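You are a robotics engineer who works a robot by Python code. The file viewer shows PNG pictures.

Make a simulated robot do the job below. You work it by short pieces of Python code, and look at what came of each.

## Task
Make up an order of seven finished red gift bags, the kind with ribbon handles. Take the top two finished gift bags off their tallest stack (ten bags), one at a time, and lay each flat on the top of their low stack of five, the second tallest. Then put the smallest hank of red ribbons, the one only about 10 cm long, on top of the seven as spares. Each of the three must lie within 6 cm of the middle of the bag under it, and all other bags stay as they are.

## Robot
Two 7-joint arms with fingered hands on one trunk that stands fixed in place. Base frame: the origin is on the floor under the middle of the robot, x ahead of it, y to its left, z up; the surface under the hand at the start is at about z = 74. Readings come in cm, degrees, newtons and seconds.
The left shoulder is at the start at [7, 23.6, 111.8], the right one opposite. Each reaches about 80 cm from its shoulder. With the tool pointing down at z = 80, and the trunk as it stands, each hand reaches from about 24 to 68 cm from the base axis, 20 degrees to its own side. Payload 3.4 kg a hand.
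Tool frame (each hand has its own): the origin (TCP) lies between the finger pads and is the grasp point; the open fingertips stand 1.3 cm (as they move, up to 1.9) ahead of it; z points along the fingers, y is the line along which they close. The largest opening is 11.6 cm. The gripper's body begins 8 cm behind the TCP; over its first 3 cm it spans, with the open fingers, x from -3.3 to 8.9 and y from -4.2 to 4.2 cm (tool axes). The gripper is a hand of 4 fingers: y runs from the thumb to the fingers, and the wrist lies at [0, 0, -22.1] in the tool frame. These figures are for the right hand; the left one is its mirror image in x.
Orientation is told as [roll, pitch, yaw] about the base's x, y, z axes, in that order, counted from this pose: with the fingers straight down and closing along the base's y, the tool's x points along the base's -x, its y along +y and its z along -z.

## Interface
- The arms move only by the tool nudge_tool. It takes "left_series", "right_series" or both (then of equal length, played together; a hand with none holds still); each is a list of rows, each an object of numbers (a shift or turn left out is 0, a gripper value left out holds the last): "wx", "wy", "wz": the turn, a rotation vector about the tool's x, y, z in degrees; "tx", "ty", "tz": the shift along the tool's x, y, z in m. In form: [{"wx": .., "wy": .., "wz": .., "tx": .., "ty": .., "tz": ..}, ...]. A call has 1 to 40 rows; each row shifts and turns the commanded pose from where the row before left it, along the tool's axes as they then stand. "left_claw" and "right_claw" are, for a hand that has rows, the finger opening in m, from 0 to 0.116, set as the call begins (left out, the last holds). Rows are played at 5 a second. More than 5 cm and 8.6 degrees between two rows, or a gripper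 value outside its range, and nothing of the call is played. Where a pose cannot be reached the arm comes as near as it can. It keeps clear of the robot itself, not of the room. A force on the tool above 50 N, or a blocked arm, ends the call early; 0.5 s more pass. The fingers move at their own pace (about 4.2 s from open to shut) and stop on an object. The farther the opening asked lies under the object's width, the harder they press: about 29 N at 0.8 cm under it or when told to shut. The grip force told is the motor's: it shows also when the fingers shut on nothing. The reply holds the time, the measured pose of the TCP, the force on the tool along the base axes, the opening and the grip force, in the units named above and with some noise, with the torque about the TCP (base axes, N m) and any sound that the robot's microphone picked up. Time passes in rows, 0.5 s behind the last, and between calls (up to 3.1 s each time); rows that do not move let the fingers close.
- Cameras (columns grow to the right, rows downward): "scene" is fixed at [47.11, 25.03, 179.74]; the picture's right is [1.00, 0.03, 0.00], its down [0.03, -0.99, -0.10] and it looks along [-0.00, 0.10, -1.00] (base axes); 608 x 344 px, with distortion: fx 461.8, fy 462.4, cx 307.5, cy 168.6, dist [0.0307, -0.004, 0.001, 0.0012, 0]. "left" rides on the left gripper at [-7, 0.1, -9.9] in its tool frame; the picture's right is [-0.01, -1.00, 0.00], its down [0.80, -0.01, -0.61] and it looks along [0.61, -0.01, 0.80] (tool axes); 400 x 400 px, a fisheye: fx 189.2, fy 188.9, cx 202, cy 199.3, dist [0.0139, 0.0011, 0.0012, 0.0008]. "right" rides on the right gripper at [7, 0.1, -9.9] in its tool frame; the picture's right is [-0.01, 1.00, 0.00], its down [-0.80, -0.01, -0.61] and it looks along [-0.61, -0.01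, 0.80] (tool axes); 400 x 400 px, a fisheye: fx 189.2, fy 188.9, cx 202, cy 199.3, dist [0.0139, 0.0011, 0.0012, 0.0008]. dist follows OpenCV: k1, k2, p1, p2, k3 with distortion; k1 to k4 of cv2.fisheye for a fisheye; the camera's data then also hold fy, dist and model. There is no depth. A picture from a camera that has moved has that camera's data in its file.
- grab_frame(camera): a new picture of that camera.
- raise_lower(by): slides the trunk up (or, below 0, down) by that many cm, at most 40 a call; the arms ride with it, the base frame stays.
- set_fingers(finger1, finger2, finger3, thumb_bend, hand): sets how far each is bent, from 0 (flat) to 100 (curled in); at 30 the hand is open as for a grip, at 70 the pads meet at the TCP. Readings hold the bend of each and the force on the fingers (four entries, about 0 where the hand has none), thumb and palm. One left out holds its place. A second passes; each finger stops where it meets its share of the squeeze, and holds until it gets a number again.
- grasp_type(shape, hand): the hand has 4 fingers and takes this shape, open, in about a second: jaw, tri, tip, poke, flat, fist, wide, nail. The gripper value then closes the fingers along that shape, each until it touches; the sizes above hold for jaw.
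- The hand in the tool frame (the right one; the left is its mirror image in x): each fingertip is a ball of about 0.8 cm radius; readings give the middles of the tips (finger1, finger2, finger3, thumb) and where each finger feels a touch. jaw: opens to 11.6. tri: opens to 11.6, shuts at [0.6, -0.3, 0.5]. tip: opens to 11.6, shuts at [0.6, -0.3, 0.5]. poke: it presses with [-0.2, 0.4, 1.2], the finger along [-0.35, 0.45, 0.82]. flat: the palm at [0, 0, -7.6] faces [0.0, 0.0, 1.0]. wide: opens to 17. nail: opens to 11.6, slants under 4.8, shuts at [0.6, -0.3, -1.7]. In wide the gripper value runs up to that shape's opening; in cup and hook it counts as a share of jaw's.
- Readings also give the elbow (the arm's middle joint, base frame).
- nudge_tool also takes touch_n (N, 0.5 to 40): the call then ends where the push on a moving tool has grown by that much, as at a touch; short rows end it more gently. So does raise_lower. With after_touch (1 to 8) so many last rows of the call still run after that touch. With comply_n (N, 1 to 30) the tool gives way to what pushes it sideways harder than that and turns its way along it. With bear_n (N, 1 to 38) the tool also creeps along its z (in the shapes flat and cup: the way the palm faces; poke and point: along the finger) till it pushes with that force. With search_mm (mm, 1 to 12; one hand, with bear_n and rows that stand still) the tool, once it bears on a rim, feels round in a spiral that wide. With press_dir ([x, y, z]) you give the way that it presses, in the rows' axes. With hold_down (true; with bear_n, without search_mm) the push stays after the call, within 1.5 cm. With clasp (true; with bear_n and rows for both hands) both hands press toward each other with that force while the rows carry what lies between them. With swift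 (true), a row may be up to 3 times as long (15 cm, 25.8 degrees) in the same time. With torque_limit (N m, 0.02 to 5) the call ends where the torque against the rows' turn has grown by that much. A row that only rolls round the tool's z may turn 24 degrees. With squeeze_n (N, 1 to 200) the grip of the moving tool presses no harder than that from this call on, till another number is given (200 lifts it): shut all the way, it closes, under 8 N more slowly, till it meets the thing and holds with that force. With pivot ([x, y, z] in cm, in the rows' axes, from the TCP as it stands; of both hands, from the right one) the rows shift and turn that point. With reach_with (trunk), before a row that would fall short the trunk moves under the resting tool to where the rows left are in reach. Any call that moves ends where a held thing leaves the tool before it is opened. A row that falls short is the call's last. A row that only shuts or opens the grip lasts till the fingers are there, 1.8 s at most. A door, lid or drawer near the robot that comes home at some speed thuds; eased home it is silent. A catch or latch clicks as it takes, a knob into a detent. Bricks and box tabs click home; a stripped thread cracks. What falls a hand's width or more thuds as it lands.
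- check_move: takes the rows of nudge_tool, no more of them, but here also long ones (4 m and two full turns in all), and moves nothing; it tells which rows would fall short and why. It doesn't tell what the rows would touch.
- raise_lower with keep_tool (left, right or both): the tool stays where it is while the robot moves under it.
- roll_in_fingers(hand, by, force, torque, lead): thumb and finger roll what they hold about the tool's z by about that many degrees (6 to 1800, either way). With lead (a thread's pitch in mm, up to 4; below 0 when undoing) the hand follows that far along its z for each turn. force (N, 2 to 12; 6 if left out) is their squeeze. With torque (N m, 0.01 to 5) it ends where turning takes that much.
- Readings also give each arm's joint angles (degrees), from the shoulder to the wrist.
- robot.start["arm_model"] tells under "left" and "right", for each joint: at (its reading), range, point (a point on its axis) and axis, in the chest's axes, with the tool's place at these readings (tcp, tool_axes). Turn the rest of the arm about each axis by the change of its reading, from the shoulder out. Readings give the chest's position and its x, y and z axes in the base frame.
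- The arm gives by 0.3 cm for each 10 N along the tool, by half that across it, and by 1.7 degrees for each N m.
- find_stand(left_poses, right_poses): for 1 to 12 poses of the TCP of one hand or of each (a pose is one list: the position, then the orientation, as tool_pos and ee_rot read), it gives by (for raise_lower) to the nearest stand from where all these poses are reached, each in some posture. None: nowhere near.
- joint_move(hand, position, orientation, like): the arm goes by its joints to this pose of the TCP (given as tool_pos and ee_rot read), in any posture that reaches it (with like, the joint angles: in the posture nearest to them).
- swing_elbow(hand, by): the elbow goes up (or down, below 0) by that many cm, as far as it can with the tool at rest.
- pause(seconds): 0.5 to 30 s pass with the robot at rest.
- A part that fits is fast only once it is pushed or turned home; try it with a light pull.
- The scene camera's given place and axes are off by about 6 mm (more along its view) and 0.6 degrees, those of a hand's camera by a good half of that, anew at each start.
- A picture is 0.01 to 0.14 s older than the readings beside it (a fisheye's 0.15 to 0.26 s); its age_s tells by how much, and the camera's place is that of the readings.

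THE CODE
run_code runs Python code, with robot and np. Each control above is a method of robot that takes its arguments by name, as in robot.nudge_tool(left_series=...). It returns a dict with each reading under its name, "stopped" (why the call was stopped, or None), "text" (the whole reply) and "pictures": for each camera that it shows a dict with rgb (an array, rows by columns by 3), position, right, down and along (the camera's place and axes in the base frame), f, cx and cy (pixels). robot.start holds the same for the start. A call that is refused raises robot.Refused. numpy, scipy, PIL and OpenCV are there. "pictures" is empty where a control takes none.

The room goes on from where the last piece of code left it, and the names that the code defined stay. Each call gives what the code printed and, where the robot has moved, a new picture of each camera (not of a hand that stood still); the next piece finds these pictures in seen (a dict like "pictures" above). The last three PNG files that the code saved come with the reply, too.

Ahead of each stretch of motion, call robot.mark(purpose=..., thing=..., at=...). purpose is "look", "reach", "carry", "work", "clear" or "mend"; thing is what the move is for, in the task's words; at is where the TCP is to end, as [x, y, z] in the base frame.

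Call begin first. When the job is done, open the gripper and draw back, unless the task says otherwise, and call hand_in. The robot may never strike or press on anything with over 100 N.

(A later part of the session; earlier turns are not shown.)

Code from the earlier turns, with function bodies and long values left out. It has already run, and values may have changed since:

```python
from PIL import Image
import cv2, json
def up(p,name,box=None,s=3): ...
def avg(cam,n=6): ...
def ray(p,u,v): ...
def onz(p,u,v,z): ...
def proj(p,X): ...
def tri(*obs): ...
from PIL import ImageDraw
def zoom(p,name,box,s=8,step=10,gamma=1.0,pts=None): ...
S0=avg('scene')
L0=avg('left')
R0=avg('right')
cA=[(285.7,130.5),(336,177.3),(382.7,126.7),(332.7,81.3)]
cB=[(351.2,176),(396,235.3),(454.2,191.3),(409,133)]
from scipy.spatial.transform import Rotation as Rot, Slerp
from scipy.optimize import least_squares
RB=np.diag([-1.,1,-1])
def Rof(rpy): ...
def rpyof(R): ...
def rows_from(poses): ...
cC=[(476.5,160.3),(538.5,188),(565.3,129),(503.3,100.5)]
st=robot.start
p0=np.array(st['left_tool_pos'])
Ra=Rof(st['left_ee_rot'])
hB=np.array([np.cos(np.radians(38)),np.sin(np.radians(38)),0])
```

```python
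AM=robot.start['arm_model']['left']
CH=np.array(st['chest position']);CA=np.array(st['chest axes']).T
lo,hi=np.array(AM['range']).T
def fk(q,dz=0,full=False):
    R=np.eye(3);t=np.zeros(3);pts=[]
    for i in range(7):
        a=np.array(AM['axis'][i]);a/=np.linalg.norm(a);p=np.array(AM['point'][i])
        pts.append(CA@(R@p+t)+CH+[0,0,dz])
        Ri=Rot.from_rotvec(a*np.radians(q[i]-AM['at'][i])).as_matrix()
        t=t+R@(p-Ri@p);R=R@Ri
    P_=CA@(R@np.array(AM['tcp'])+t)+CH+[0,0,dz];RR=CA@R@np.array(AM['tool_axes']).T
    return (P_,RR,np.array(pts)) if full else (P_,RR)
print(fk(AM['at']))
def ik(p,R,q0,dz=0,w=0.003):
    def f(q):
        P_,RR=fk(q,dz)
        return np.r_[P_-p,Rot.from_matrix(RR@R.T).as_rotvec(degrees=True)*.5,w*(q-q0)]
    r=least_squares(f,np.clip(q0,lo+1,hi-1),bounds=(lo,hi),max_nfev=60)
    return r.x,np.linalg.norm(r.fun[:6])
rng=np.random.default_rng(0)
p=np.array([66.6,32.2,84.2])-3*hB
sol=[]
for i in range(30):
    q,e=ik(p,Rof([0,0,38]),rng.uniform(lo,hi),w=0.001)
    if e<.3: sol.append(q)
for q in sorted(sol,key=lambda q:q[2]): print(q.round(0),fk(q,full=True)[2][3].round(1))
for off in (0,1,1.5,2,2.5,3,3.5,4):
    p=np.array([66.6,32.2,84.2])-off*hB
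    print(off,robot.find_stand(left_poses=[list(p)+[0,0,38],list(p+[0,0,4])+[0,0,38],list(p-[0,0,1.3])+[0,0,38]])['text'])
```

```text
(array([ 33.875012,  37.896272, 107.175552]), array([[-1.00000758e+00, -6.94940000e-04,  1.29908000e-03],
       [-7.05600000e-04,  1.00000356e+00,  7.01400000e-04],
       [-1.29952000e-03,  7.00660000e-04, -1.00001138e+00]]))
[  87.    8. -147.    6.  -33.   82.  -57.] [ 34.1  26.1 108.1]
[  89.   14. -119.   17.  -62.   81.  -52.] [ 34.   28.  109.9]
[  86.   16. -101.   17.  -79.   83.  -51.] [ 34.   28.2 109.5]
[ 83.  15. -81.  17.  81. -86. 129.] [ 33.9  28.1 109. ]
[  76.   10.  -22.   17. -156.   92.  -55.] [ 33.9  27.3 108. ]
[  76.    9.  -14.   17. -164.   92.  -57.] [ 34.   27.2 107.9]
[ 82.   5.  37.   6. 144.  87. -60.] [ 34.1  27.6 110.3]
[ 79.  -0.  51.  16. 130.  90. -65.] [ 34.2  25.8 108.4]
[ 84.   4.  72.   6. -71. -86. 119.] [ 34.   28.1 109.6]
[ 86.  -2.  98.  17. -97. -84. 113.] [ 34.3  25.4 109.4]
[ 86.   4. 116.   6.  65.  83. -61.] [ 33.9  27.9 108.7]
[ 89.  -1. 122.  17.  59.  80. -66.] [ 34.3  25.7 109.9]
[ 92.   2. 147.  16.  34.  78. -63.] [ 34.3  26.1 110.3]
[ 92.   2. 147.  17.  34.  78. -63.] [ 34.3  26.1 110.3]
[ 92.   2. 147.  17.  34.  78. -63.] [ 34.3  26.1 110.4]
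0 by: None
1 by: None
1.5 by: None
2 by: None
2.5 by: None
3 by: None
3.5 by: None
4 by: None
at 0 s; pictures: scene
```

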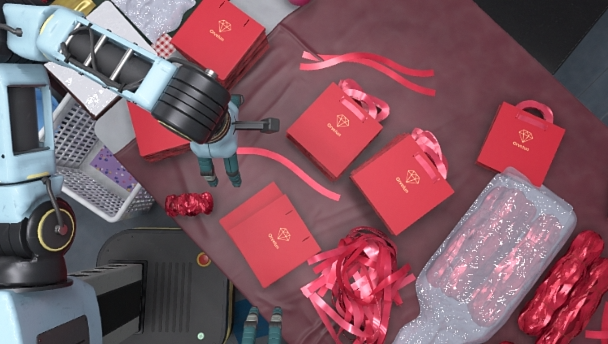

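```python
q0=np.array(AM['at'])
ph=np.array([62.3,29.0,93.0])
for like in ([90,25,-90,40,90,-90,130],[80,25,-60,40,70,-100,130],[100,25,-110,40,110,-80,130]):
    qh,e=ik(ph,Rof([0,0,38]),np.array(like,float));print(qh.round(1),e,fk(qh,full=True)[2][3].round(1))
    for s in np.linspace(0,1,9):
        P_,RR,pts=fk(q0+(qh-q0)*s,full=True);print('  ',P_.round(1),rpyof(RR).round(0),pts[3].round(1))
qh,e=ik(ph,Rof([0,0,38]),np.array([90,25,-90,40,90,-90,130.]))
q=qh
for p,y in (([63.4,29.7,84.2],38),([48.9,41.5,80],48.4),([35,35,88],25),([20.7,27.8,84],4),([20.7,27.8,76],4)):
    q,e=ik(np.array(p),Rof([0,0,y]),q);print(p,q.round(0),round(e,2),fk(q,full=True)[2][3].round(1))
```

```text
[ 93.2  28.6 -89.5  43.7  90.5 -93.5 143.2] 0.0009575628172691572 [ 32.3  34.2 113.3]
   [ 33.9  37.9 107.2] [ 0. -0.  0.] [  7.1  49.7 120.6]
   [ 37.   40.3 104.8] [-11.  -1.  11.] [  8.   50.8 116. ]
   [ 40.5  41.2 101.3] [-20.   3.  19.] [ 10.4  50.9 111.8]
   [44.3 40.2 97.4] [-25.   8.  24.] [ 13.9  50.  108.6]
   [48.2 37.5 93.8] [-26.  13.  27.] [ 18.1  48.2 106.8]
   [51.9 34.2 91.1] [-22.  16.  29.] [ 22.6  45.6 106.4]
   [55.3 31.1 89.6] [-16.  16.  32.] [ 26.7  42.3 107.5]
   [58.7 29.3 90. ] [-8. 10. 35.] [ 30.1  38.4 109.9]
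   [62.3 29.  93. ] [ 0.  0. 38.] [ 32.3  34.2 113.3]
[  82.5   26.1  -61.2   43.7   66.5 -102.2  141.4] 0.0007165898990182184 [ 32.6  33.4 109.9]
   [ 33.9  37.9 107.2] [ 0. -0.  0.] [  7.1  49.7 120.6]
   [ 37.4  41.2 105.8] [-9. -3. 11.] [  8.1  50.8 116. ]
   [ 41.1  43.3 103. ] [-16.  -2.  20.] [ 10.4  50.9 111.7]
   [45.  43.6 99.4] [-21.   1.  27.] [ 13.8  50.  108.3]
   [49.  42.  95.9] [-22.   6.  31.] [ 17.9  48.2 106. ]
   [52.9 39.  93. ] [-20.   9.  33.] [ 22.2  45.5 105.1]
   [56.5 35.3 91.4] [-15.   9.  35.] [ 26.4  42.  105.6]
   [59.6 31.8 91.3] [-8.  7. 37.] [ 30.   37.9 107.2]
   [62.3 29.  93. ] [ 0.  0. 38.] [ 32.6  33.4 109.9]
[ 102.2   27.  -112.8   43.7  109.9  -86.3  141.9] 0.000782201175819435 [ 32.2  33.7 116.1]
   [ 33.9  37.9 107.2] [ 0. -0.  0.] [  7.1  49.7 120.6]
   [ 36.7  39.4 104. ] [-14.   1.  11.] [  8.   50.8 115.8]
   [ 40.1  39.1 100. ] [-24.   7.  17.] [ 10.6  50.9 111.5]
   [43.8 36.8 95.8] [-30.  14.  20.] [ 14.4  49.9 108.4]
   [47.4 33.1 92.1] [-30.  20.  22.] [ 18.9  47.9 106.9]
   [50.7 29.5 89.3] [-26.  23.  24.] [ 23.5  45.1 107.1]
   [53.9 27.2 87.8] [-18.  21.  28.] [ 27.5  41.7 109. ]
   [57.7 27.  88.6] [-8. 14. 33.] [ 30.5  37.8 112.1]
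   [62.3 29.  93. ] [ 0.  0. 38.] [ 32.2  33.7 116.1]
[63.4, 29.7, 84.2] [ 85.  23. -91.  32.  90. -84. 137.] 0.0 [ 33.1  31.7 109.3]
[48.9, 41.5, 80] [ 80.  67. -94.  84.  87. -77. 156.] 0.0 [ 19.9  47.7 109.3]
[35, 35, 88] [ 85.  91. -88. 129.  88. -87. 152.] 0.0 [  9.1  51.  111.7]
[20.7, 27.8, 84] [ 77.  95. -97. 144.  82. -81. 143.] 6.44 [  7.3  51.1 111.4]
[20.7, 27.8, 76] [  68.   92. -110.  144.   57.  -67.  153.] 3.13 [  8.3  51.  110.2]
at 0 s; pictures: none, as the robot has not moved
```

```python
def show(r,keys=('time','stopped','left_tool_pos','left_ee_rot','left_ft_force','left_moment','left_grip_width','left_finger_force','left_finger forces','left_fingertips','left_joint angles','chest position')):
    global last; last=r
    for k in keys: print(k,r.get(k))
robot.mark(purpose='reach',thing='top finished gift bag of the tallest stack',at=[62.3,29.0,94.0])
r=robot.grasp_type(shape='wide',hand='left')
qh,e=ik(np.array([62.3,29,94.]),Rof([0,0,38]),np.array([86,26,-72,43,76,-100,141.]))
r=robot.joint_move(hand='left',position=[62.3,29.0,94.0],orientation=[0,0,38],like=[float(x) for x in qh])
last=r;print(r['text'])
L1=avg('left');S1=avg('scene')
zoom(L1,'l.png',(0,0,400,300),4,step=20,gamma=.8)
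```

```text
time: 4.1
left_tool_pos: [62.35, 28.93, 93.94]
left_ee_rot: [-0.1, 0.1, 37.8]
left_ft_force: [0.4, -0.1, -1.3]
left_moment: [-0.03, 0.0, 0.04]
left_grip_width: 16.81
left_finger_force: 0.0
left_shape: wide
left_bend: [0.0, 0.0, 0.0, 0.0]
left_finger forces: [0.0, 0.0, 0.1, 0.1, 0.1, 0.0]
left_fingertips: [[-1.94, 9.14, -1.14], [1.92, 9.22, -1.23], [1.88, -9.17, -1.2], [-1.86, -9.4, -1.31]]
left_joint angles: [85.3, 28.0, -66.5, 46.0, 71.9, -102.0, 143.0]
left_elbow: [32.56, 34.1, 110.71]
right_tool_pos: [41.04, 4.36, 104.0]
right_ee_rot: [-0.1, 0.1, 0.1]
right_ft_force: [0.6, -0.4, -0.6]
right_moment: [0.01, -0.04, -0.02]
right_grip_width: 11.6
right_finger_force: 0.1
right_shape: jaw
right_bend: [30.0, 30.0, 30.0, 30.0]
right_finger forces: [0.1, 0.0, 0.0, 0.0, 0.0, 0.1]
right_fingertips: [[1.83, 6.71, 0.47], [-1.89, 6.55, 0.46], [-1.9, -6.58, 0.51], [1.92, -6.58, 0.47]]
right_joint angles: [90.3, 3.3, -64.4, 86.7, 88.6, -115.7, -6.9]
right_elbow: [34.32, -22.51, 113.35]
trunk travel left (down, up): [-62.5, 31.5]
chest position: [0.4, 0.2, 111.83]
chest axes: [[1.0, 0.0, -0.0034], [0.0, 1.0, -0.0011], [0.0034, 0.0011, 1.0]]
at 4 s; pictures: scene, left, l.png
```

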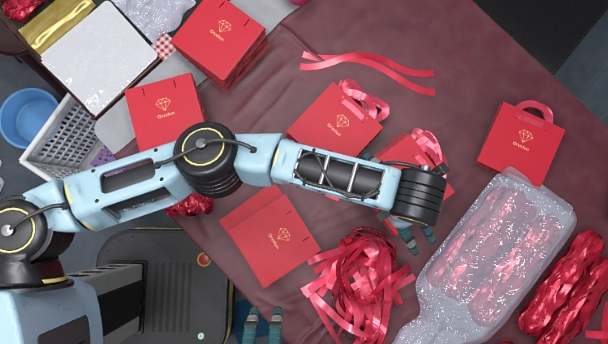

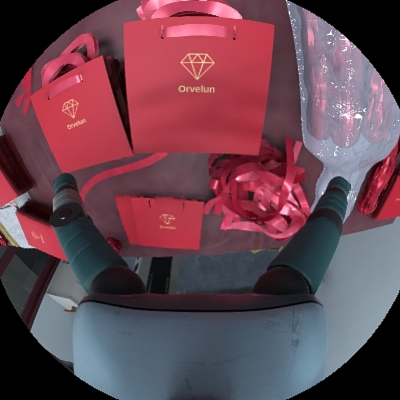

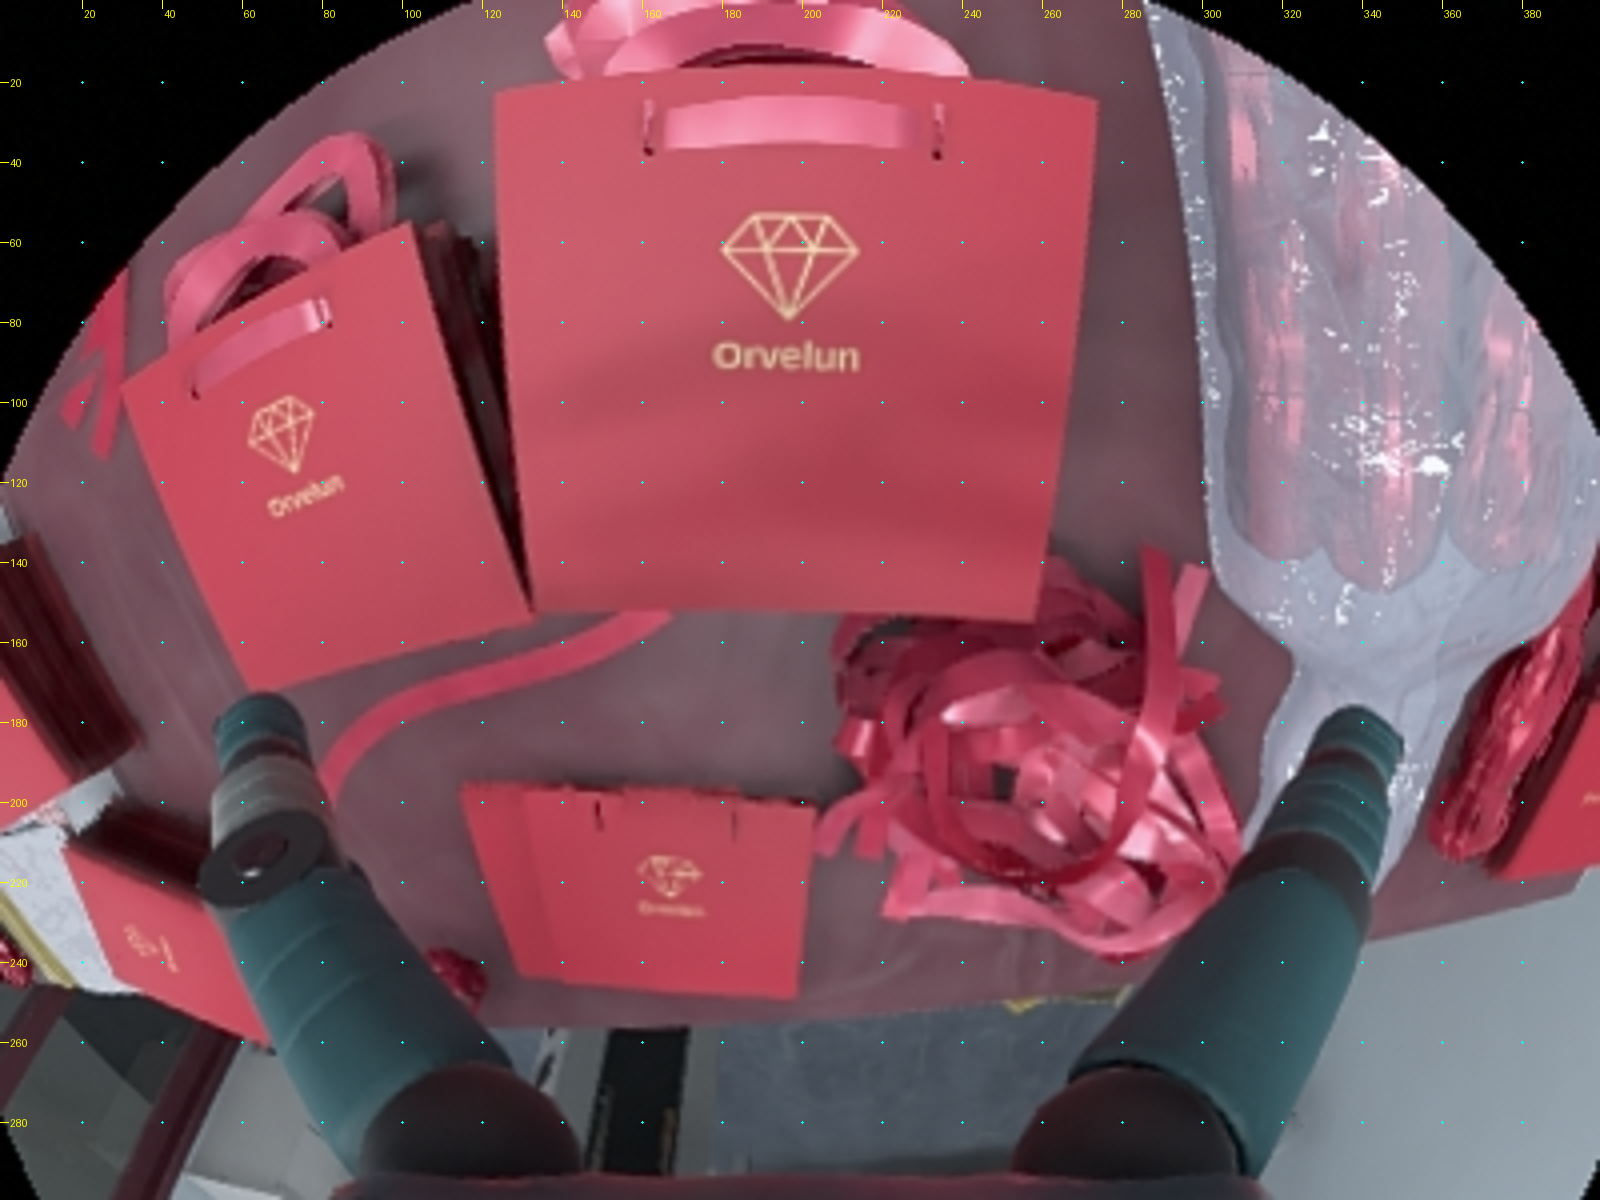

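```python
def montage(p,pts,name,r=10,s=14,gamma=.8):
    a=np.clip(255*(np.asarray(p['rgb'],float)/255)**gamma,0,255).astype(np.uint8);im=Image.fromarray(a)
    n=len(pts);W=(2*r+1)*s;out=Image.new('RGB',(W*min(n,4),W*((n+3)//4)))
    for i,(u,v) in enumerate(pts):
        iu,iv=int(round(u)),int(round(v));c=im.crop((iu-r,iv-r,iu+r+1,iv+r+1)).resize((W,W),Image.BICUBIC)
        d=ImageDraw.Draw(c);x=(u-iu+r+.5)*s;y=(v-iv+r+.5)*s;d.ellipse([x-2,y-2,x+2,y+2],fill='lime');d.text((3,3),f'{u:.1f},{v:.1f}',fill='yellow');d.rectangle([0,0,W-1,W-1],outline='white')
        out.paste(c,((i%4)*W,(i//4)*W))
    out.save(name)
bL1=[(133,152),(258,154.7),(274,24.5),(123,22.5)]
aL1=[(61.5,173.5),(132.7,155),(102.3,55),(29.7,96)]
montage(L1,bL1+aL1,'m.png')
pt=np.array(last['left_tool_pos']);Rt=Rof(last['left_ee_rot'])
tips=[pt+Rt@np.array(t) for t in last['left_fingertips']]
zoom(L1,'l.png',(30,150,370,260),5,pts=tips)
pt0=np.array(st['left_tool_pos']);Rt0=Rof(st['left_ee_rot'])
zoom(L0,'r.png',(70,145,340,245),6,pts=[pt0+Rt0@np.array(t) for t in st['left_fingertips']])
print(L1['position'],L1['along'],L1['right'],L0['position'])
```

```text
[ 67.86  33.31 103.85] [-0.4755 -0.3774 -0.7946] [ 0.6204 -0.7843  0.0013] [ 41.25  38.01 116.9 ]
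at 4 s; pictures: m.png, l.png, r.png
```

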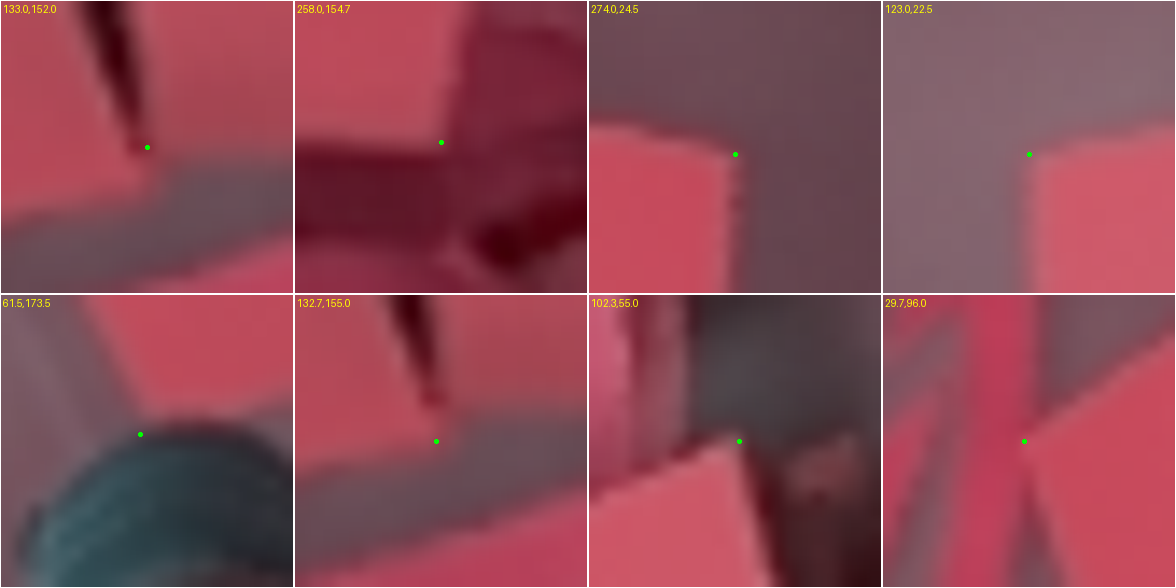

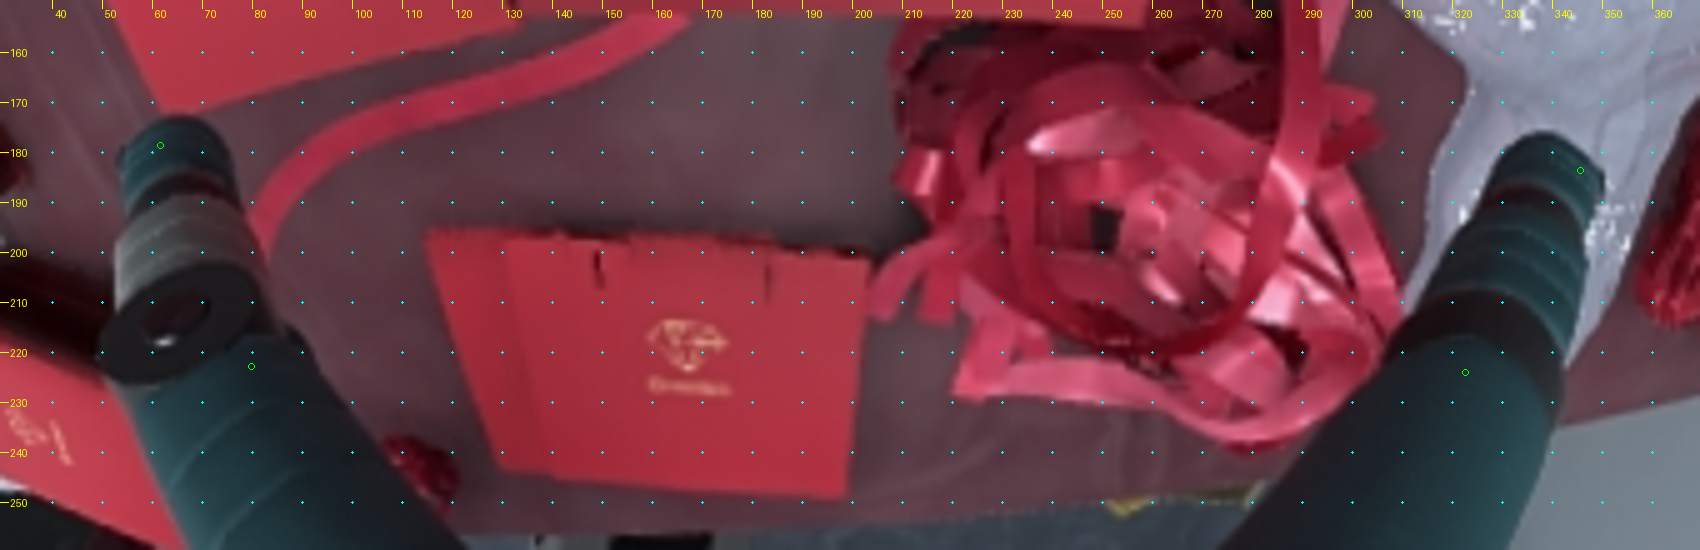

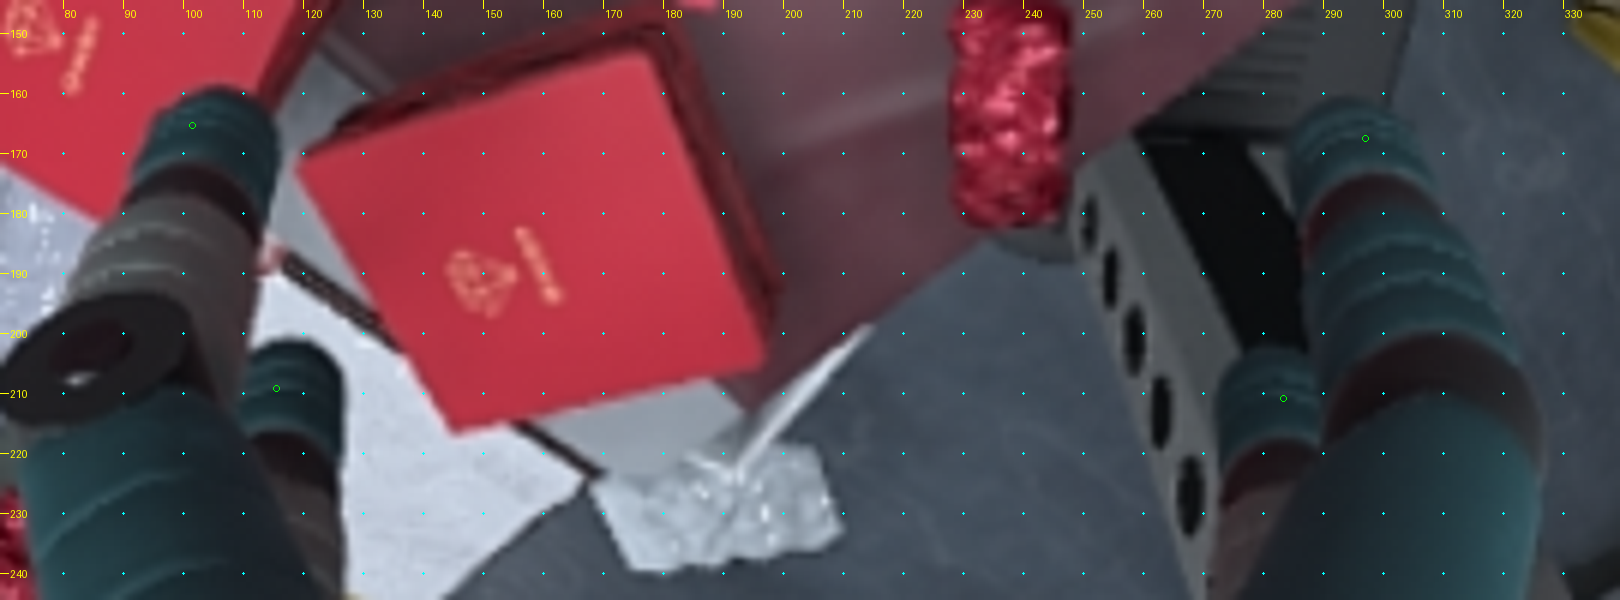

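```python
bL1=[(132.7,152.3),(258,155.2),(274,24.5),(123,22.5)]
aL1=[(62.3,173.8),(133,155.2),(102.2,54.5),(29.7,95.7)]
def corr(p,c):
    M=np.array([p['right'],p['down'],p['along']]).T;q=dict(p)
    q['position']=p['position']+M@c[:3];M2=M@Rot.from_rotvec(c[3:6],degrees=True).as_matrix()
    q['right'],q['down'],q['along']=M2.T;return q
def corners(b,s=15):
    # BL, BR, TR, TL ; b=x,y,z,yaw(handle dir)
    h=np.array([np.cos(np.radians(b[3])),np.sin(np.radians(b[3])),0]);n=np.array([-h[1],h[0],0]);c=np.array(b[:3])
    return [c+s/2*(a*h+k*n) for a,k in((-1,1),(-1,-1),(1,-1),(1,1))]
views={'S0':(S0,'s'),'L0':(L0,'l'),'R0':(R0,'r'),'L1':(L1,'l')}
bags={'A':[52.5,43.7,80,48],'B':[66.4,31.7,85,38]}
bobs=[('A','S0',cA),('B','S0',cB),('A','L1',aL1),('B','L1',bL1),('A','L0',[(164,72.7),(219.7,16.3),None,(106.3,31.5)]),('A','R0',[(367,141.5),(325.5,177.7),(342,208),(378.5,178.5)])]
pobs={'f1':[('S0',284.7,193.3),('L0',233.5,73.5),('R0',317.5,126)],
'f2':[('S0',273.7,181.3),('L0',219.3,85),('R0',328,116.5),('L1',114.7,195.3)],
'f3':[('S0',218.3,220.7),('L0',255.3,138.5),('R0',302,56.5),('L1',129.5,243.5)],
'f4':[('S0',263.7,288),('L0',317,105.5),('R0',231.3,96.7),('L1',198.5,249.3)]}
def BA(sprior=1.0,verbose=True):
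    bn=list(bags);pn=list(pobs);vn=list(views)
    x0=np.r_[np.zeros(18),15,np.ravel([bags[b] for b in bn]),np.ravel([tri(*[(views[v][0],a,b) for v,a,b in pobs[k]])[0] for k in pn]),np.zeros(6*len(vn))]
    def un(x):
        C={'s':x[:6],'l':x[6:12],'r':x[12:18]};i=19
        B={b:x[i+4*j:i+4*j+4] for j,b in enumerate(bn)};i+=4*len(bn)
        Pn={b:x[i+3*j:i+3*j+3] for j,b in enumerate(pn)};i+=3*len(pn)
        V={b:x[i+6*j:i+6*j+6] for j,b in enumerate(vn)}
        return C,x[18],B,Pn,V
    def f(x):
        C,s,B,Pn,V=un(x);cams={v:corr(views[v][0],C[views[v][1]]+V[v]) for v in vn};e=[]
        for b,v,px in bobs:
            for X,u in zip(corners(B[b],s),px):
                if u is not None:e+=list((proj(cams[v],X)-u)/.5)
        for k in pn:
            for v,a,b in pobs[k]:e+=list((proj(cams[v],Pn[k])-(a,b))/.7)
        e+=list(C['s']/[.6,.6,.9,.6,.6,.6])+list(C['l']/.3)+list(C['r']/.3)+[(s-15)/sprior]
        for v in vn:e+=list(V[v]/[.05,.05,.05,.1,.1,.1])
        return np.array(e)
    r=least_squares(f,x0,loss='soft_l1',f_scale=2);sd=np.sqrt(np.diag(np.linalg.inv(r.jac.T@r.jac)))
    C,s,B,Pn,V=un(r.x);_,ss,Bs,_,_=un(sd)
    if verbose:
        print('cost',round(r.cost,1),'n',len(r.fun),'s',round(s,2),round(ss,2));print({k:v.round(2).tolist() for k,v in C.items()})
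        for b in bn:print(b,B[b].round(2),Bs[b].round(2))
        print({k:v.round(2).tolist() for k,v in Pn.items()})
    return C,s,B,Pn,r
C,s,Bf,Pn,rr=BA();print(rr.fun.round(1))
C,s,Bf,Pn,rr=BA(.01)
```

```text
cost 12.9 n 119 s 15.11 0.08
{'s': [0.21, -0.34, 0.71, 0.66, 0.13, 0.78], 'l': [0.27, -0.2, -0.19, 0.1, -0.09, -0.12], 'r': [0.04, -0.3, -0.27, 0.1, 0.24, -0.23]}
A [53.05 45.35 79.08 47.67] [0.18 0.17 0.32 0.25]
B [67.   33.09 83.43 36.85] [0.19 0.19 0.3  0.25]
{'f1': [42.23, 31.26, 74.68], 'f2': [39.59, 34.11, 73.87], 'f3': [27.32, 24.95, 74.13], 'f4': [37.89, 10.34, 74.65]}
[-0.1 -0.3  0.5 -0.5  0.2  0.5 -0.9 -0.   0.4 -0.6 -0.5 -0.4 -0.3  0.5
  0.4  0.6 -0.2 -0.6 -0.4 -0.7  1.1  0.4 -0.9  0.4  0.1  0.   0.5 -0.7
  0.3  0.4 -0.8  0.3 -0.  -0.5  0.9 -0.3  0.2  0.3  1.1 -1.  -0.1 -0.3
  0.1  1.2 -0.3 -0.4  0.3  0.1 -0.1  0.4  0.   0.1  0.  -0.5 -0.4 -0.4
 -0.8 -0.1  0.   0.7  0.2  0.2 -0.6  0.6  0.   0.3  0.4  0.1 -0.1  0.3
 -0.3 -0.2  0.2 -0.   0.1  0.2  0.4 -0.6  0.8  1.1  0.2  1.3  0.9 -0.7
 -0.6  0.3 -0.3 -0.4  0.1 -1.  -0.9  0.3  0.8 -0.8  0.1  0.  -0.   0.
  0.2  0.   0.2  0.1 -0.1 -0.   0.1 -0.2  0.2  0.  -0.1 -0.1  0.1  0.3
 -0.2  0.1 -0.  -0.1  0.   0.1 -0.4]
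cost 13.8 n 119 s 15.0 0.01
{'s': [0.31, -0.44, 1.09, 0.67, 0.11, 0.77], 'l': [0.16, -0.21, -0.24, 0.15, -0.1, -0.13], 'r': [0.21, -0.22, -0.22, 0.07, 0.3, -0.18]}
A [53.09 45.4  79.3  47.67] [0.18 0.17 0.28 0.25]
B [66.95 33.21 83.61 36.86] [0.19 0.17 0.27 0.25]
{'f1': [42.32, 31.38, 74.87], 'f2': [39.69, 34.23, 74.07], 'f3': [27.47, 25.1, 74.31], 'f4': [37.99, 10.55, 74.83]}
at 4 s; pictures: none, as the robot has not moved
```

```python
fobs=[('L0',pt0+Rt0@np.array(t),u) for t,u in (([-1.9,6.6,.5],(104.5,170)),([-1.9,-6.6,.5],(296,171.3)),([1.9,6.6,.5],(118,210.5)),([1.9,-6.6,.5],(282,211.3)))]
fobs+=[('L1',pt+Rt@np.array(t),u) for t,u in (([-1.9,9.22,-1.22],(64.5,183)),([-1.9,-9.22,-1.22],(339,186)))]
import inspect
def BA(sprior=.1,verbose=True):
    bn=list(bags);pn=list(pobs);vn=list(views)
    x0=np.r_[np.zeros(18),15,np.ravel([bags[b] for b in bn]),np.ravel([tri(*[(views[v][0],a,b) for v,a,b in pobs[k]])[0] for k in pn]),np.zeros(6*len(vn))]
    def un(x):
        C={'s':x[:6],'l':x[6:12],'r':x[12:18]};i=19
        B={b:x[i+4*j:i+4*j+4] for j,b in enumerate(bn)};i+=4*len(bn)
        Pn={b:x[i+3*j:i+3*j+3] for j,b in enumerate(pn)};i+=3*len(pn)
        V={b:x[i+6*j:i+6*j+6] for j,b in enumerate(vn)}
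        return C,x[18],B,Pn,V
    def f(x):
        C,s,B,Pn,V=un(x);cams={v:corr(views[v][0],C[views[v][1]]+V[v]) for v in vn};e=[]
        for v,X,u in fobs:e+=list((proj(cams[v],X)-u)/2.)
        for b,v,px in bobs:
            for X,u in zip(corners(B[b],s),px):
                if u is not None:e+=list((proj(cams[v],X)-u)/.5)
        for k in pn:
            for v,a,b in pobs[k]:e+=list((proj(cams[v],Pn[k])-(a,b))/.7)
        e+=list(C['s']/[.6,.6,.9,.6,.6,.6])+list(C['l']/.3)+list(C['r']/.3)+[(s-15)/sprior]
        for v in vn:e+=list(V[v]/[.05,.05,.05,.1,.1,.1])
        return np.array(e)
    r=least_squares(f,x0,loss='soft_l1',f_scale=2);sd=np.sqrt(np.diag(np.linalg.inv(r.jac.T@r.jac)))
    C,s,B,Pn,V=un(r.x);_,ss,Bs,_,_=un(sd)
    if verbose:
        print('cost',round(r.cost,1),'n',len(r.fun),'s',round(s,2),round(ss,2));print({k:v.round(2).tolist() for k,v in C.items()})
        for b in bn:print(b,B[b].round(2),Bs[b].round(2))
        print({k:v.round(2).tolist() for k,v in Pn.items()})
    return C,s,B,Pn,r
C,s,Bf,Pn,rr=BA();print((2*rr.fun[:12]).round(1))
def hn(yaw):
    h=np.array([np.cos(np.radians(yaw)),np.sin(np.radians(yaw)),0]);return h,np.array([-h[1],h[0],0])
hB,nB=hn(Bf['B'][3])
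def cur(): return np.array(last['left_tool_pos']),Rof(last['left_ee_rot'])
for off in (2.5,3,3.5,4,4.5):
    p=Bf['B'][:3]-off*hB
    r=robot.check_move(left_series=rows_from([cur(),(p+[0,0,3],Rof([0,0,36.9])),(p-[0,0,.7],Rof([0,0,36.9])),(p-[0,0,1.6],Rof([0,0,36.9]))]))
    print(off,r['text'].replace('\n',' | '))
```

```text
cost 15.0 n 131 s 15.05 0.06
{'s': [0.24, -0.47, 0.81, 0.74, 0.1, 0.81], 'l': [0.0, -0.15, -0.38, 0.05, -0.1, -0.06], 'r': [0.26, -0.24, -0.33, 0.11, 0.35, -0.13]}
A [53.02 45.56 79.36 47.61] [0.11 0.1  0.18 0.23]
B [66.9  33.32 83.69 36.8 ] [0.1  0.1  0.15 0.22]
{'f1': [42.22, 31.52, 74.93], 'f2': [39.58, 34.37, 74.14], 'f3': [27.34, 25.23, 74.4], 'f4': [37.87, 10.66, 74.94]}
[-0.  -0.3 -1.3 -0.2 -0.7  0.7 -0.4  1.3 -0.4 -0.4  0.9 -0.6]
2.5 left hand would fall short: row 1, 2, 3 (row 1: the arm is stretched; short by 0.5 cm and 0.0 degrees; no clear posture reaches the last pose from here; it does with the tool turned by [9.0, -12.0, 0.0] degrees about the base axes; with reach_with the robot looks for a place from which the rows are in reach) | left fingertips at the last pose, as now bent (base frame): [[60.8, 40.4, 83.4], [57.8, 38.1, 83.4], [68.9, 23.4, 83.3], [72.0, 25.6, 83.4]]
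3 left hand would fall short: row 2, 3 (row 2: the arm is stretched; short by 1.1 cm and 0.0 degrees; the last pose is in reach with the trunk moved by -5.0 cm; with reach_with the robot looks for a place from which the rows are in reach) | left fingertips at the last pose, as now bent (base frame): [[60.4, 40.1, 83.4], [57.4, 37.8, 83.4], [68.5, 23.1, 83.3], [71.6, 25.3, 83.4]]
3.5 every row is in reach | left fingertips at the last pose, as now bent (base frame): [[60.0, 39.8, 83.4], [57.0, 37.5, 83.4], [68.1, 22.8, 83.3], [71.2, 25.0, 83.4]]
4 every row is in reach | left fingertips at the last pose, as now bent (base frame): [[59.6, 39.5, 83.4], [56.6, 37.2, 83.4], [67.7, 22.5, 83.3], [70.8, 24.7, 83.4]]
4.5 every row is in reach | left fingertips at the last pose, as now bent (base frame): [[59.2, 39.2, 83.4], [56.2, 36.9, 83.4], [67.3, 22.2, 83.3], [70.4, 24.4, 83.4]]
at 4 s; pictures: scene
```

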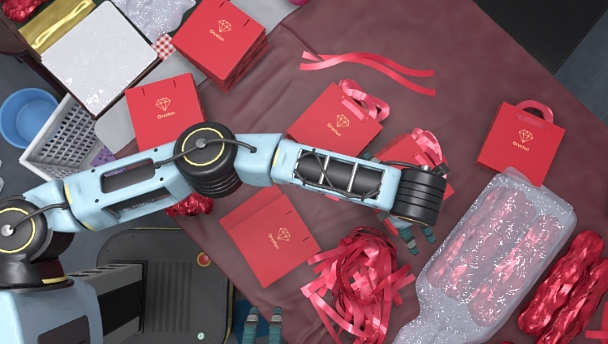

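```python
from scipy.interpolate import PchipInterpolator
def path(way,start=None,step=2.5,astep=6,nmin=2):
    s0=start or cur();Ps=np.array([s0[0]]+[np.array(w[0],float) for w in way]);Rs=Rot.from_matrix([s0[1]]+[Rof(w[1]) for w in way])
    d=[max(np.linalg.norm(Ps[i+1]-Ps[i])/step,np.degrees((Rs[i].inv()*Rs[i+1]).magnitude())/astep,1e-3) for i in range(len(way))]
    u=np.r_[0,np.cumsum(d)];n=max(nmin,int(np.ceil(u[-1]*1.3)));t=np.linspace(0,1,n+1)
    t=.4*t+.6*(3*t*t-2*t**3);t=np.clip(t*u[-1],0,u[-1])
    f=PchipInterpolator(u,Ps);sl=Slerp(u,Rs)
    return [(f(x),sl(x).as_matrix()) for x in t]
def go(way,step=2.5,astep=6,nmin=2,hold=0,**kw):
    rows=rows_from(path(way,step=step,astep=astep,nmin=nmin))+[{'tx':0.0}]*hold
    r=robot.nudge_tool(left_series=rows,**kw);show(r);return r
pg=Bf['B'][:3]-4*hB
robot.mark(purpose='reach',thing='top finished gift bag of the tallest stack',at=[float(pg[0]),float(pg[1]),83.0])
r=go([([pg[0],pg[1],85.5],[0,0,36.8])])
L2=avg('left')
zoom(corr(L2,C['l']),'l.png',(0,0,400,260),4,step=20,gamma=.8,pts=corners(Bf['B'],s)+corners(Bf['A'],s))
```

```text
time 5.8
stopped None
left_tool_pos [63.7, 31.02, 85.47]
left_ee_rot [0.0, 0.0, 36.8]
left_ft_force [0.7, -0.3, -0.5]
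left_moment [-0.01, 0.0, 0.0]
left_grip_width 16.81
left_finger_force 0.1
left_finger forces [0.0, 0.1, 0.0, 0.0, 0.0, 0.0]
left_fingertips [[-1.94, 9.14, -1.14], [1.92, 9.22, -1.23], [1.88, -9.17, -1.2], [-1.86, -9.4, -1.31]]
left_joint angles [79.0, 23.8, -66.8, 33.8, 68.7, -91.6, 134.4]
chest position [0.4, 0.2, 111.83]
at 6 s; pictures: scene, left, l.png
```

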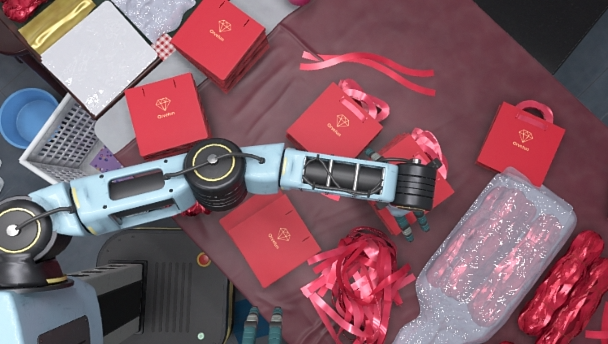

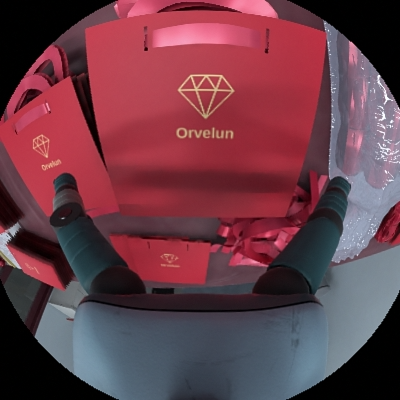

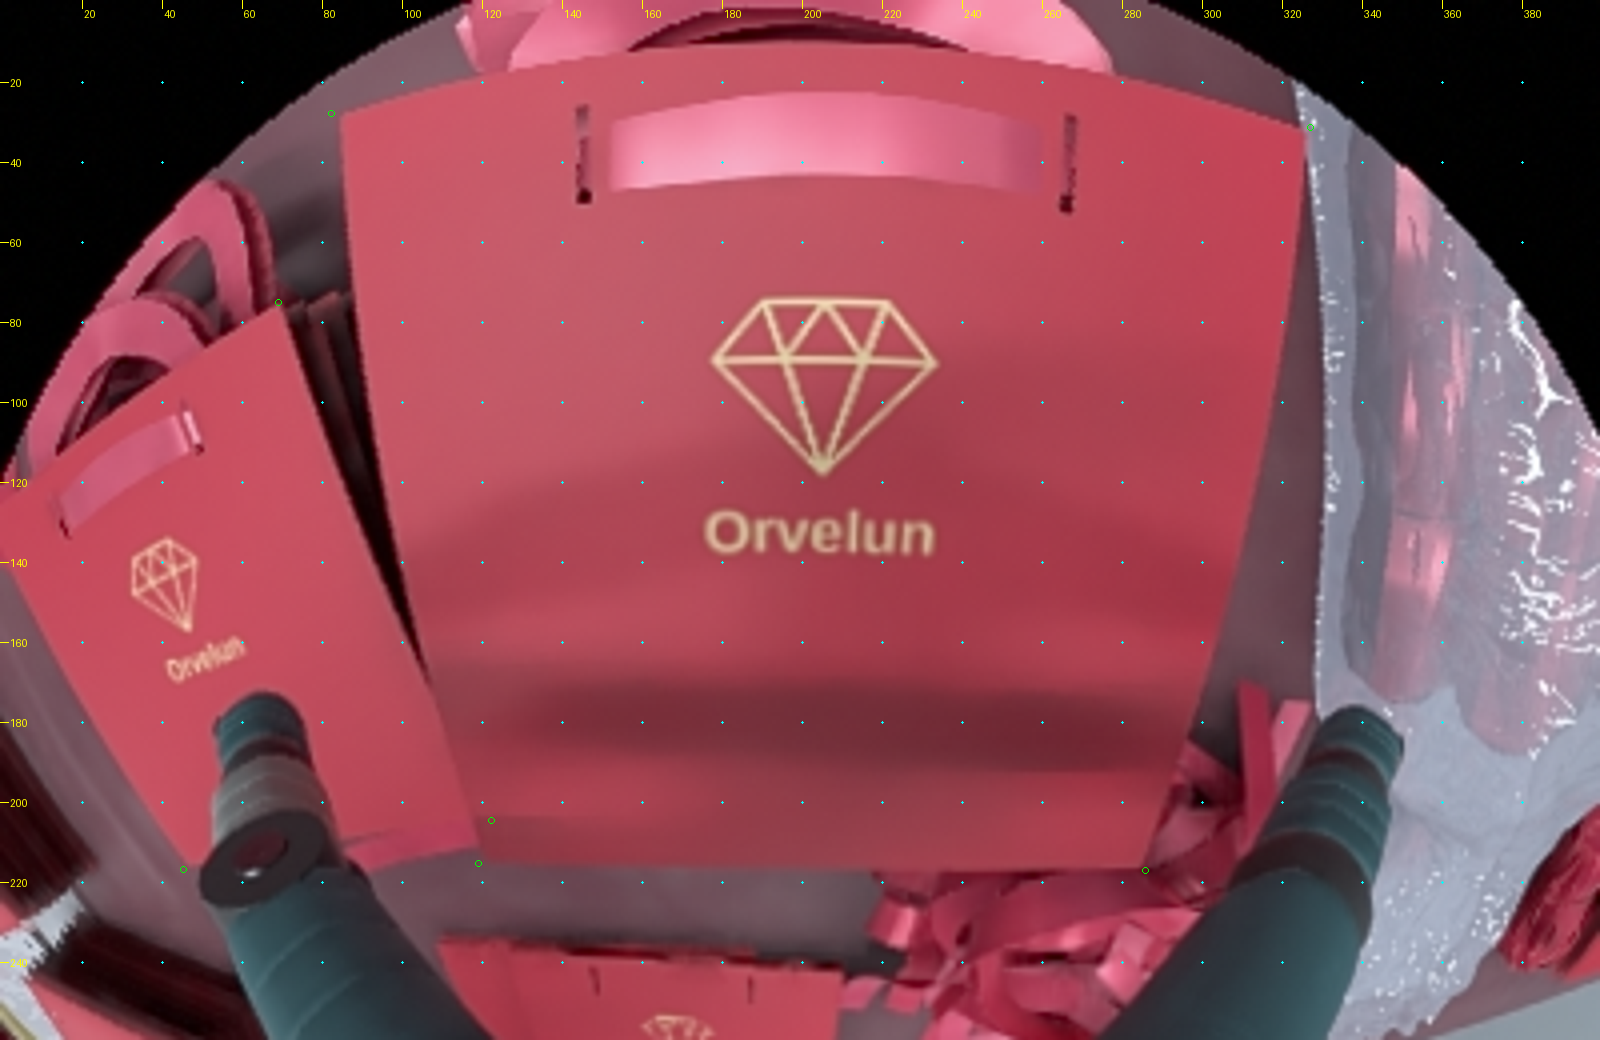

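```python
bL2=[(120.3,215),(285,216.7),(325.7,31.7),(84.3,28.3)]
aL2=[None,None,(69.7,75.5),None]
montage(L2,bL2+[aL2[2]],'m.png')
views['L2']=(L2,'l');bobs+=[('B','L2',bL2),('A','L2',aL2)]
C,s,Bf,Pn,rr=BA()
def fitbag(p,px,b0,s=15):
    def cs(x):
        Q=np.array(corners([0,0,0,0],s));return Rot.from_euler('xyz',[x[4],x[5],x[3]],degrees=True).apply(Q)+x[:3]
    f=lambda x:np.concatenate([proj(p,X)-u for X,u in zip(cs(x),px) if u is not None])
    r=least_squares(f,np.r_[b0,0,0]);return r.x.round(2),r.fun.round(1),cs(r.x).round(2)
print(fitbag(corr(L2,C['l']),bL2,Bf['B'],s))
print(fitbag(corr(L1,C['l']),bL1,Bf['B'],s))
print(fitbag(corr(L1,C['l']),aL1,Bf['A'],s))
print(L2['position'])
```

```text
cost 19.3 n 147 s 15.06 0.05
{'s': [0.23, -0.43, 0.79, 0.76, 0.11, 0.85], 'l': [0.02, -0.14, -0.39, 0.08, -0.14, -0.05], 'r': [0.24, -0.25, -0.34, 0.12, 0.34, -0.12]}
A [53.02 45.56 79.34 47.59] [0.1  0.09 0.16 0.22]
B [66.92 33.31 83.58 36.77] [0.09 0.09 0.13 0.19]
{'f1': [42.22, 31.52, 74.9], 'f2': [39.58, 34.37, 74.11], 'f3': [27.32, 25.23, 74.36], 'f4': [37.85, 10.64, 74.91]}
(array([66.91, 33.3 , 83.54, 36.78, -0.11,  0.24]), array([-0.6, -0.3,  0.7, -0.3,  0.1,  0.4, -0.1,  0.3]), array([[56.36, 34.82, 83.55],
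       [65.38, 22.75, 83.58],
       [77.45, 31.77, 83.52],
       [68.43, 43.84, 83.49]]))
(array([66.9 , 33.33, 83.67, 36.64, -0.36,  0.38]), array([-0.2, -0.2,  0.2, -0.1,  0.1,  0.2, -0.1,  0.1]), array([[56.36, 34.88, 83.67],
       [65.35, 22.8 , 83.77],
       [77.44, 31.79, 83.67],
       [68.45, 43.87, 83.57]]))
(array([53.06, 45.53, 79.44, 47.77, -0.73,  0.42]), array([ 0.1, -0.1, -0.2,  0.1,  0.2, -0.2, -0.1,  0.2]), array([[42.42, 45.01, 79.4 ],
       [53.58, 34.89, 79.59],
       [63.7 , 46.04, 79.48],
       [52.55, 56.17, 79.29]]))
[69.24 35.21 95.23]
at 6 s; pictures: m.png
```

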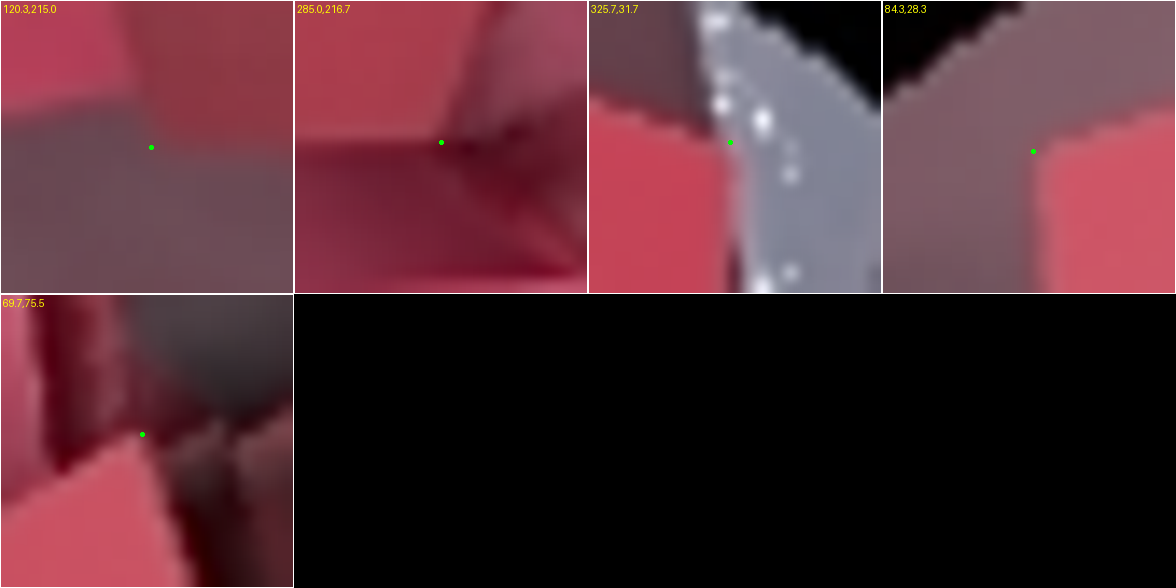

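```python
hB,nB=hn(Bf['B'][3]);pg=Bf['B'][:3]-4*hB
r=go([([pg[0],pg[1],82.88],[0,0,36.8])],step=1.2)
r=robot.nudge_tool(left_series=[{'tx':0.0}]*5,left_claw=0.14,squeeze_n=6);last=r;print(r['text'])
L3=avg('left',3)
zoom(corr(L3,C['l']),'l.png',(0,0,400,260),4,step=20,gamma=.8,pts=corners(Bf['B'],s))
```

```text
time 6.9
stopped None
left_tool_pos [63.73, 30.8, 82.99]
left_ee_rot [0.0, 0.0, 36.8]
left_ft_force [0.0, 0.4, 0.3]
left_moment [0.0, 0.01, -0.02]
left_grip_width 16.81
left_finger_force 0.1
left_finger forces [0.1, 0.0, 0.0, 0.1, 0.1, 0.0]
left_fingertips [[-1.94, 9.14, -1.14], [1.92, 9.22, -1.23], [1.88, -9.17, -1.2], [-1.86, -9.4, -1.31]]
left_joint angles [77.1, 21.9, -66.7, 30.3, 68.0, -88.6, 132.9]
chest position [0.41, 0.19, 111.83]
time: 8.5
left_tool_pos: [63.72, 30.8, 83.04]
left_ee_rot: [0.1, 0.0, 36.8]
left_ft_force: [-0.5, 0.8, 0.1]
left_mean force: [0.01, 0.16, 0.66]
left_moment: [0.05, 0.04, -0.02]
left_grip_width: 14.49
left_finger_force: 5.1
left_shape: wide
left_bend: [15.0, 15.0, 14.0, 32.0]
left_finger forces: [2.1, 2.1, 2.3, 0.1, 1.2, 0.1]
left_fingertips: [[-1.91, 8.07, -0.36], [1.92, 8.0, -0.47], [1.94, -7.95, -0.42], [-1.86, -8.02, -0.52]]
left_touch: [[-1.96, 7.14, -0.63], [1.9, 7.21, -0.69], [1.81, -7.1, -0.95], [-1.91, -7.05, -0.87]]
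left_joint angles: [77.2, 21.8, -66.7, 30.2, 68.0, -88.6, 133.0]
left_elbow: [33.11, 31.1, 107.2]
right_tool_pos: [41.03, 4.36, 104.01]
right_ee_rot: [-0.1, 0.1, 0.1]
right_ft_force: [-0.2, -0.1, -0.3]
right_mean force: [-0.17, -0.23, 0.09]
right_moment: [0.0, -0.01, 0.02]
right_grip_width: 11.6
right_finger_force: 0.1
right_shape: jaw
right_bend: [30.0, 30.0, 30.0, 30.0]
right_finger forces: [0.0, 0.0, 0.0, 0.0, 0.0, 0.0]
right_fingertips: [[1.83, 6.71, 0.47], [-1.89, 6.55, 0.46], [-1.9, -6.58, 0.51], [1.92, -6.58, 0.47]]
right_joint angles: [90.3, 3.3, -64.4, 86.6, 88.6, -115.7, -7.0]
right_elbow: [34.32, -22.51, 113.35]
left joints allow a turn about the tool's z of: [300.0, -40.0]
trunk travel left (down, up): [-62.5, 31.5]
chest position: [0.38, 0.19, 111.83]
chest axes: [[1.0, 0.0, -0.0033], [0.0, 1.0, -0.0009], [0.0033, 0.0009, 1.0]]
at 9 s; pictures: scene, left, l.png
```

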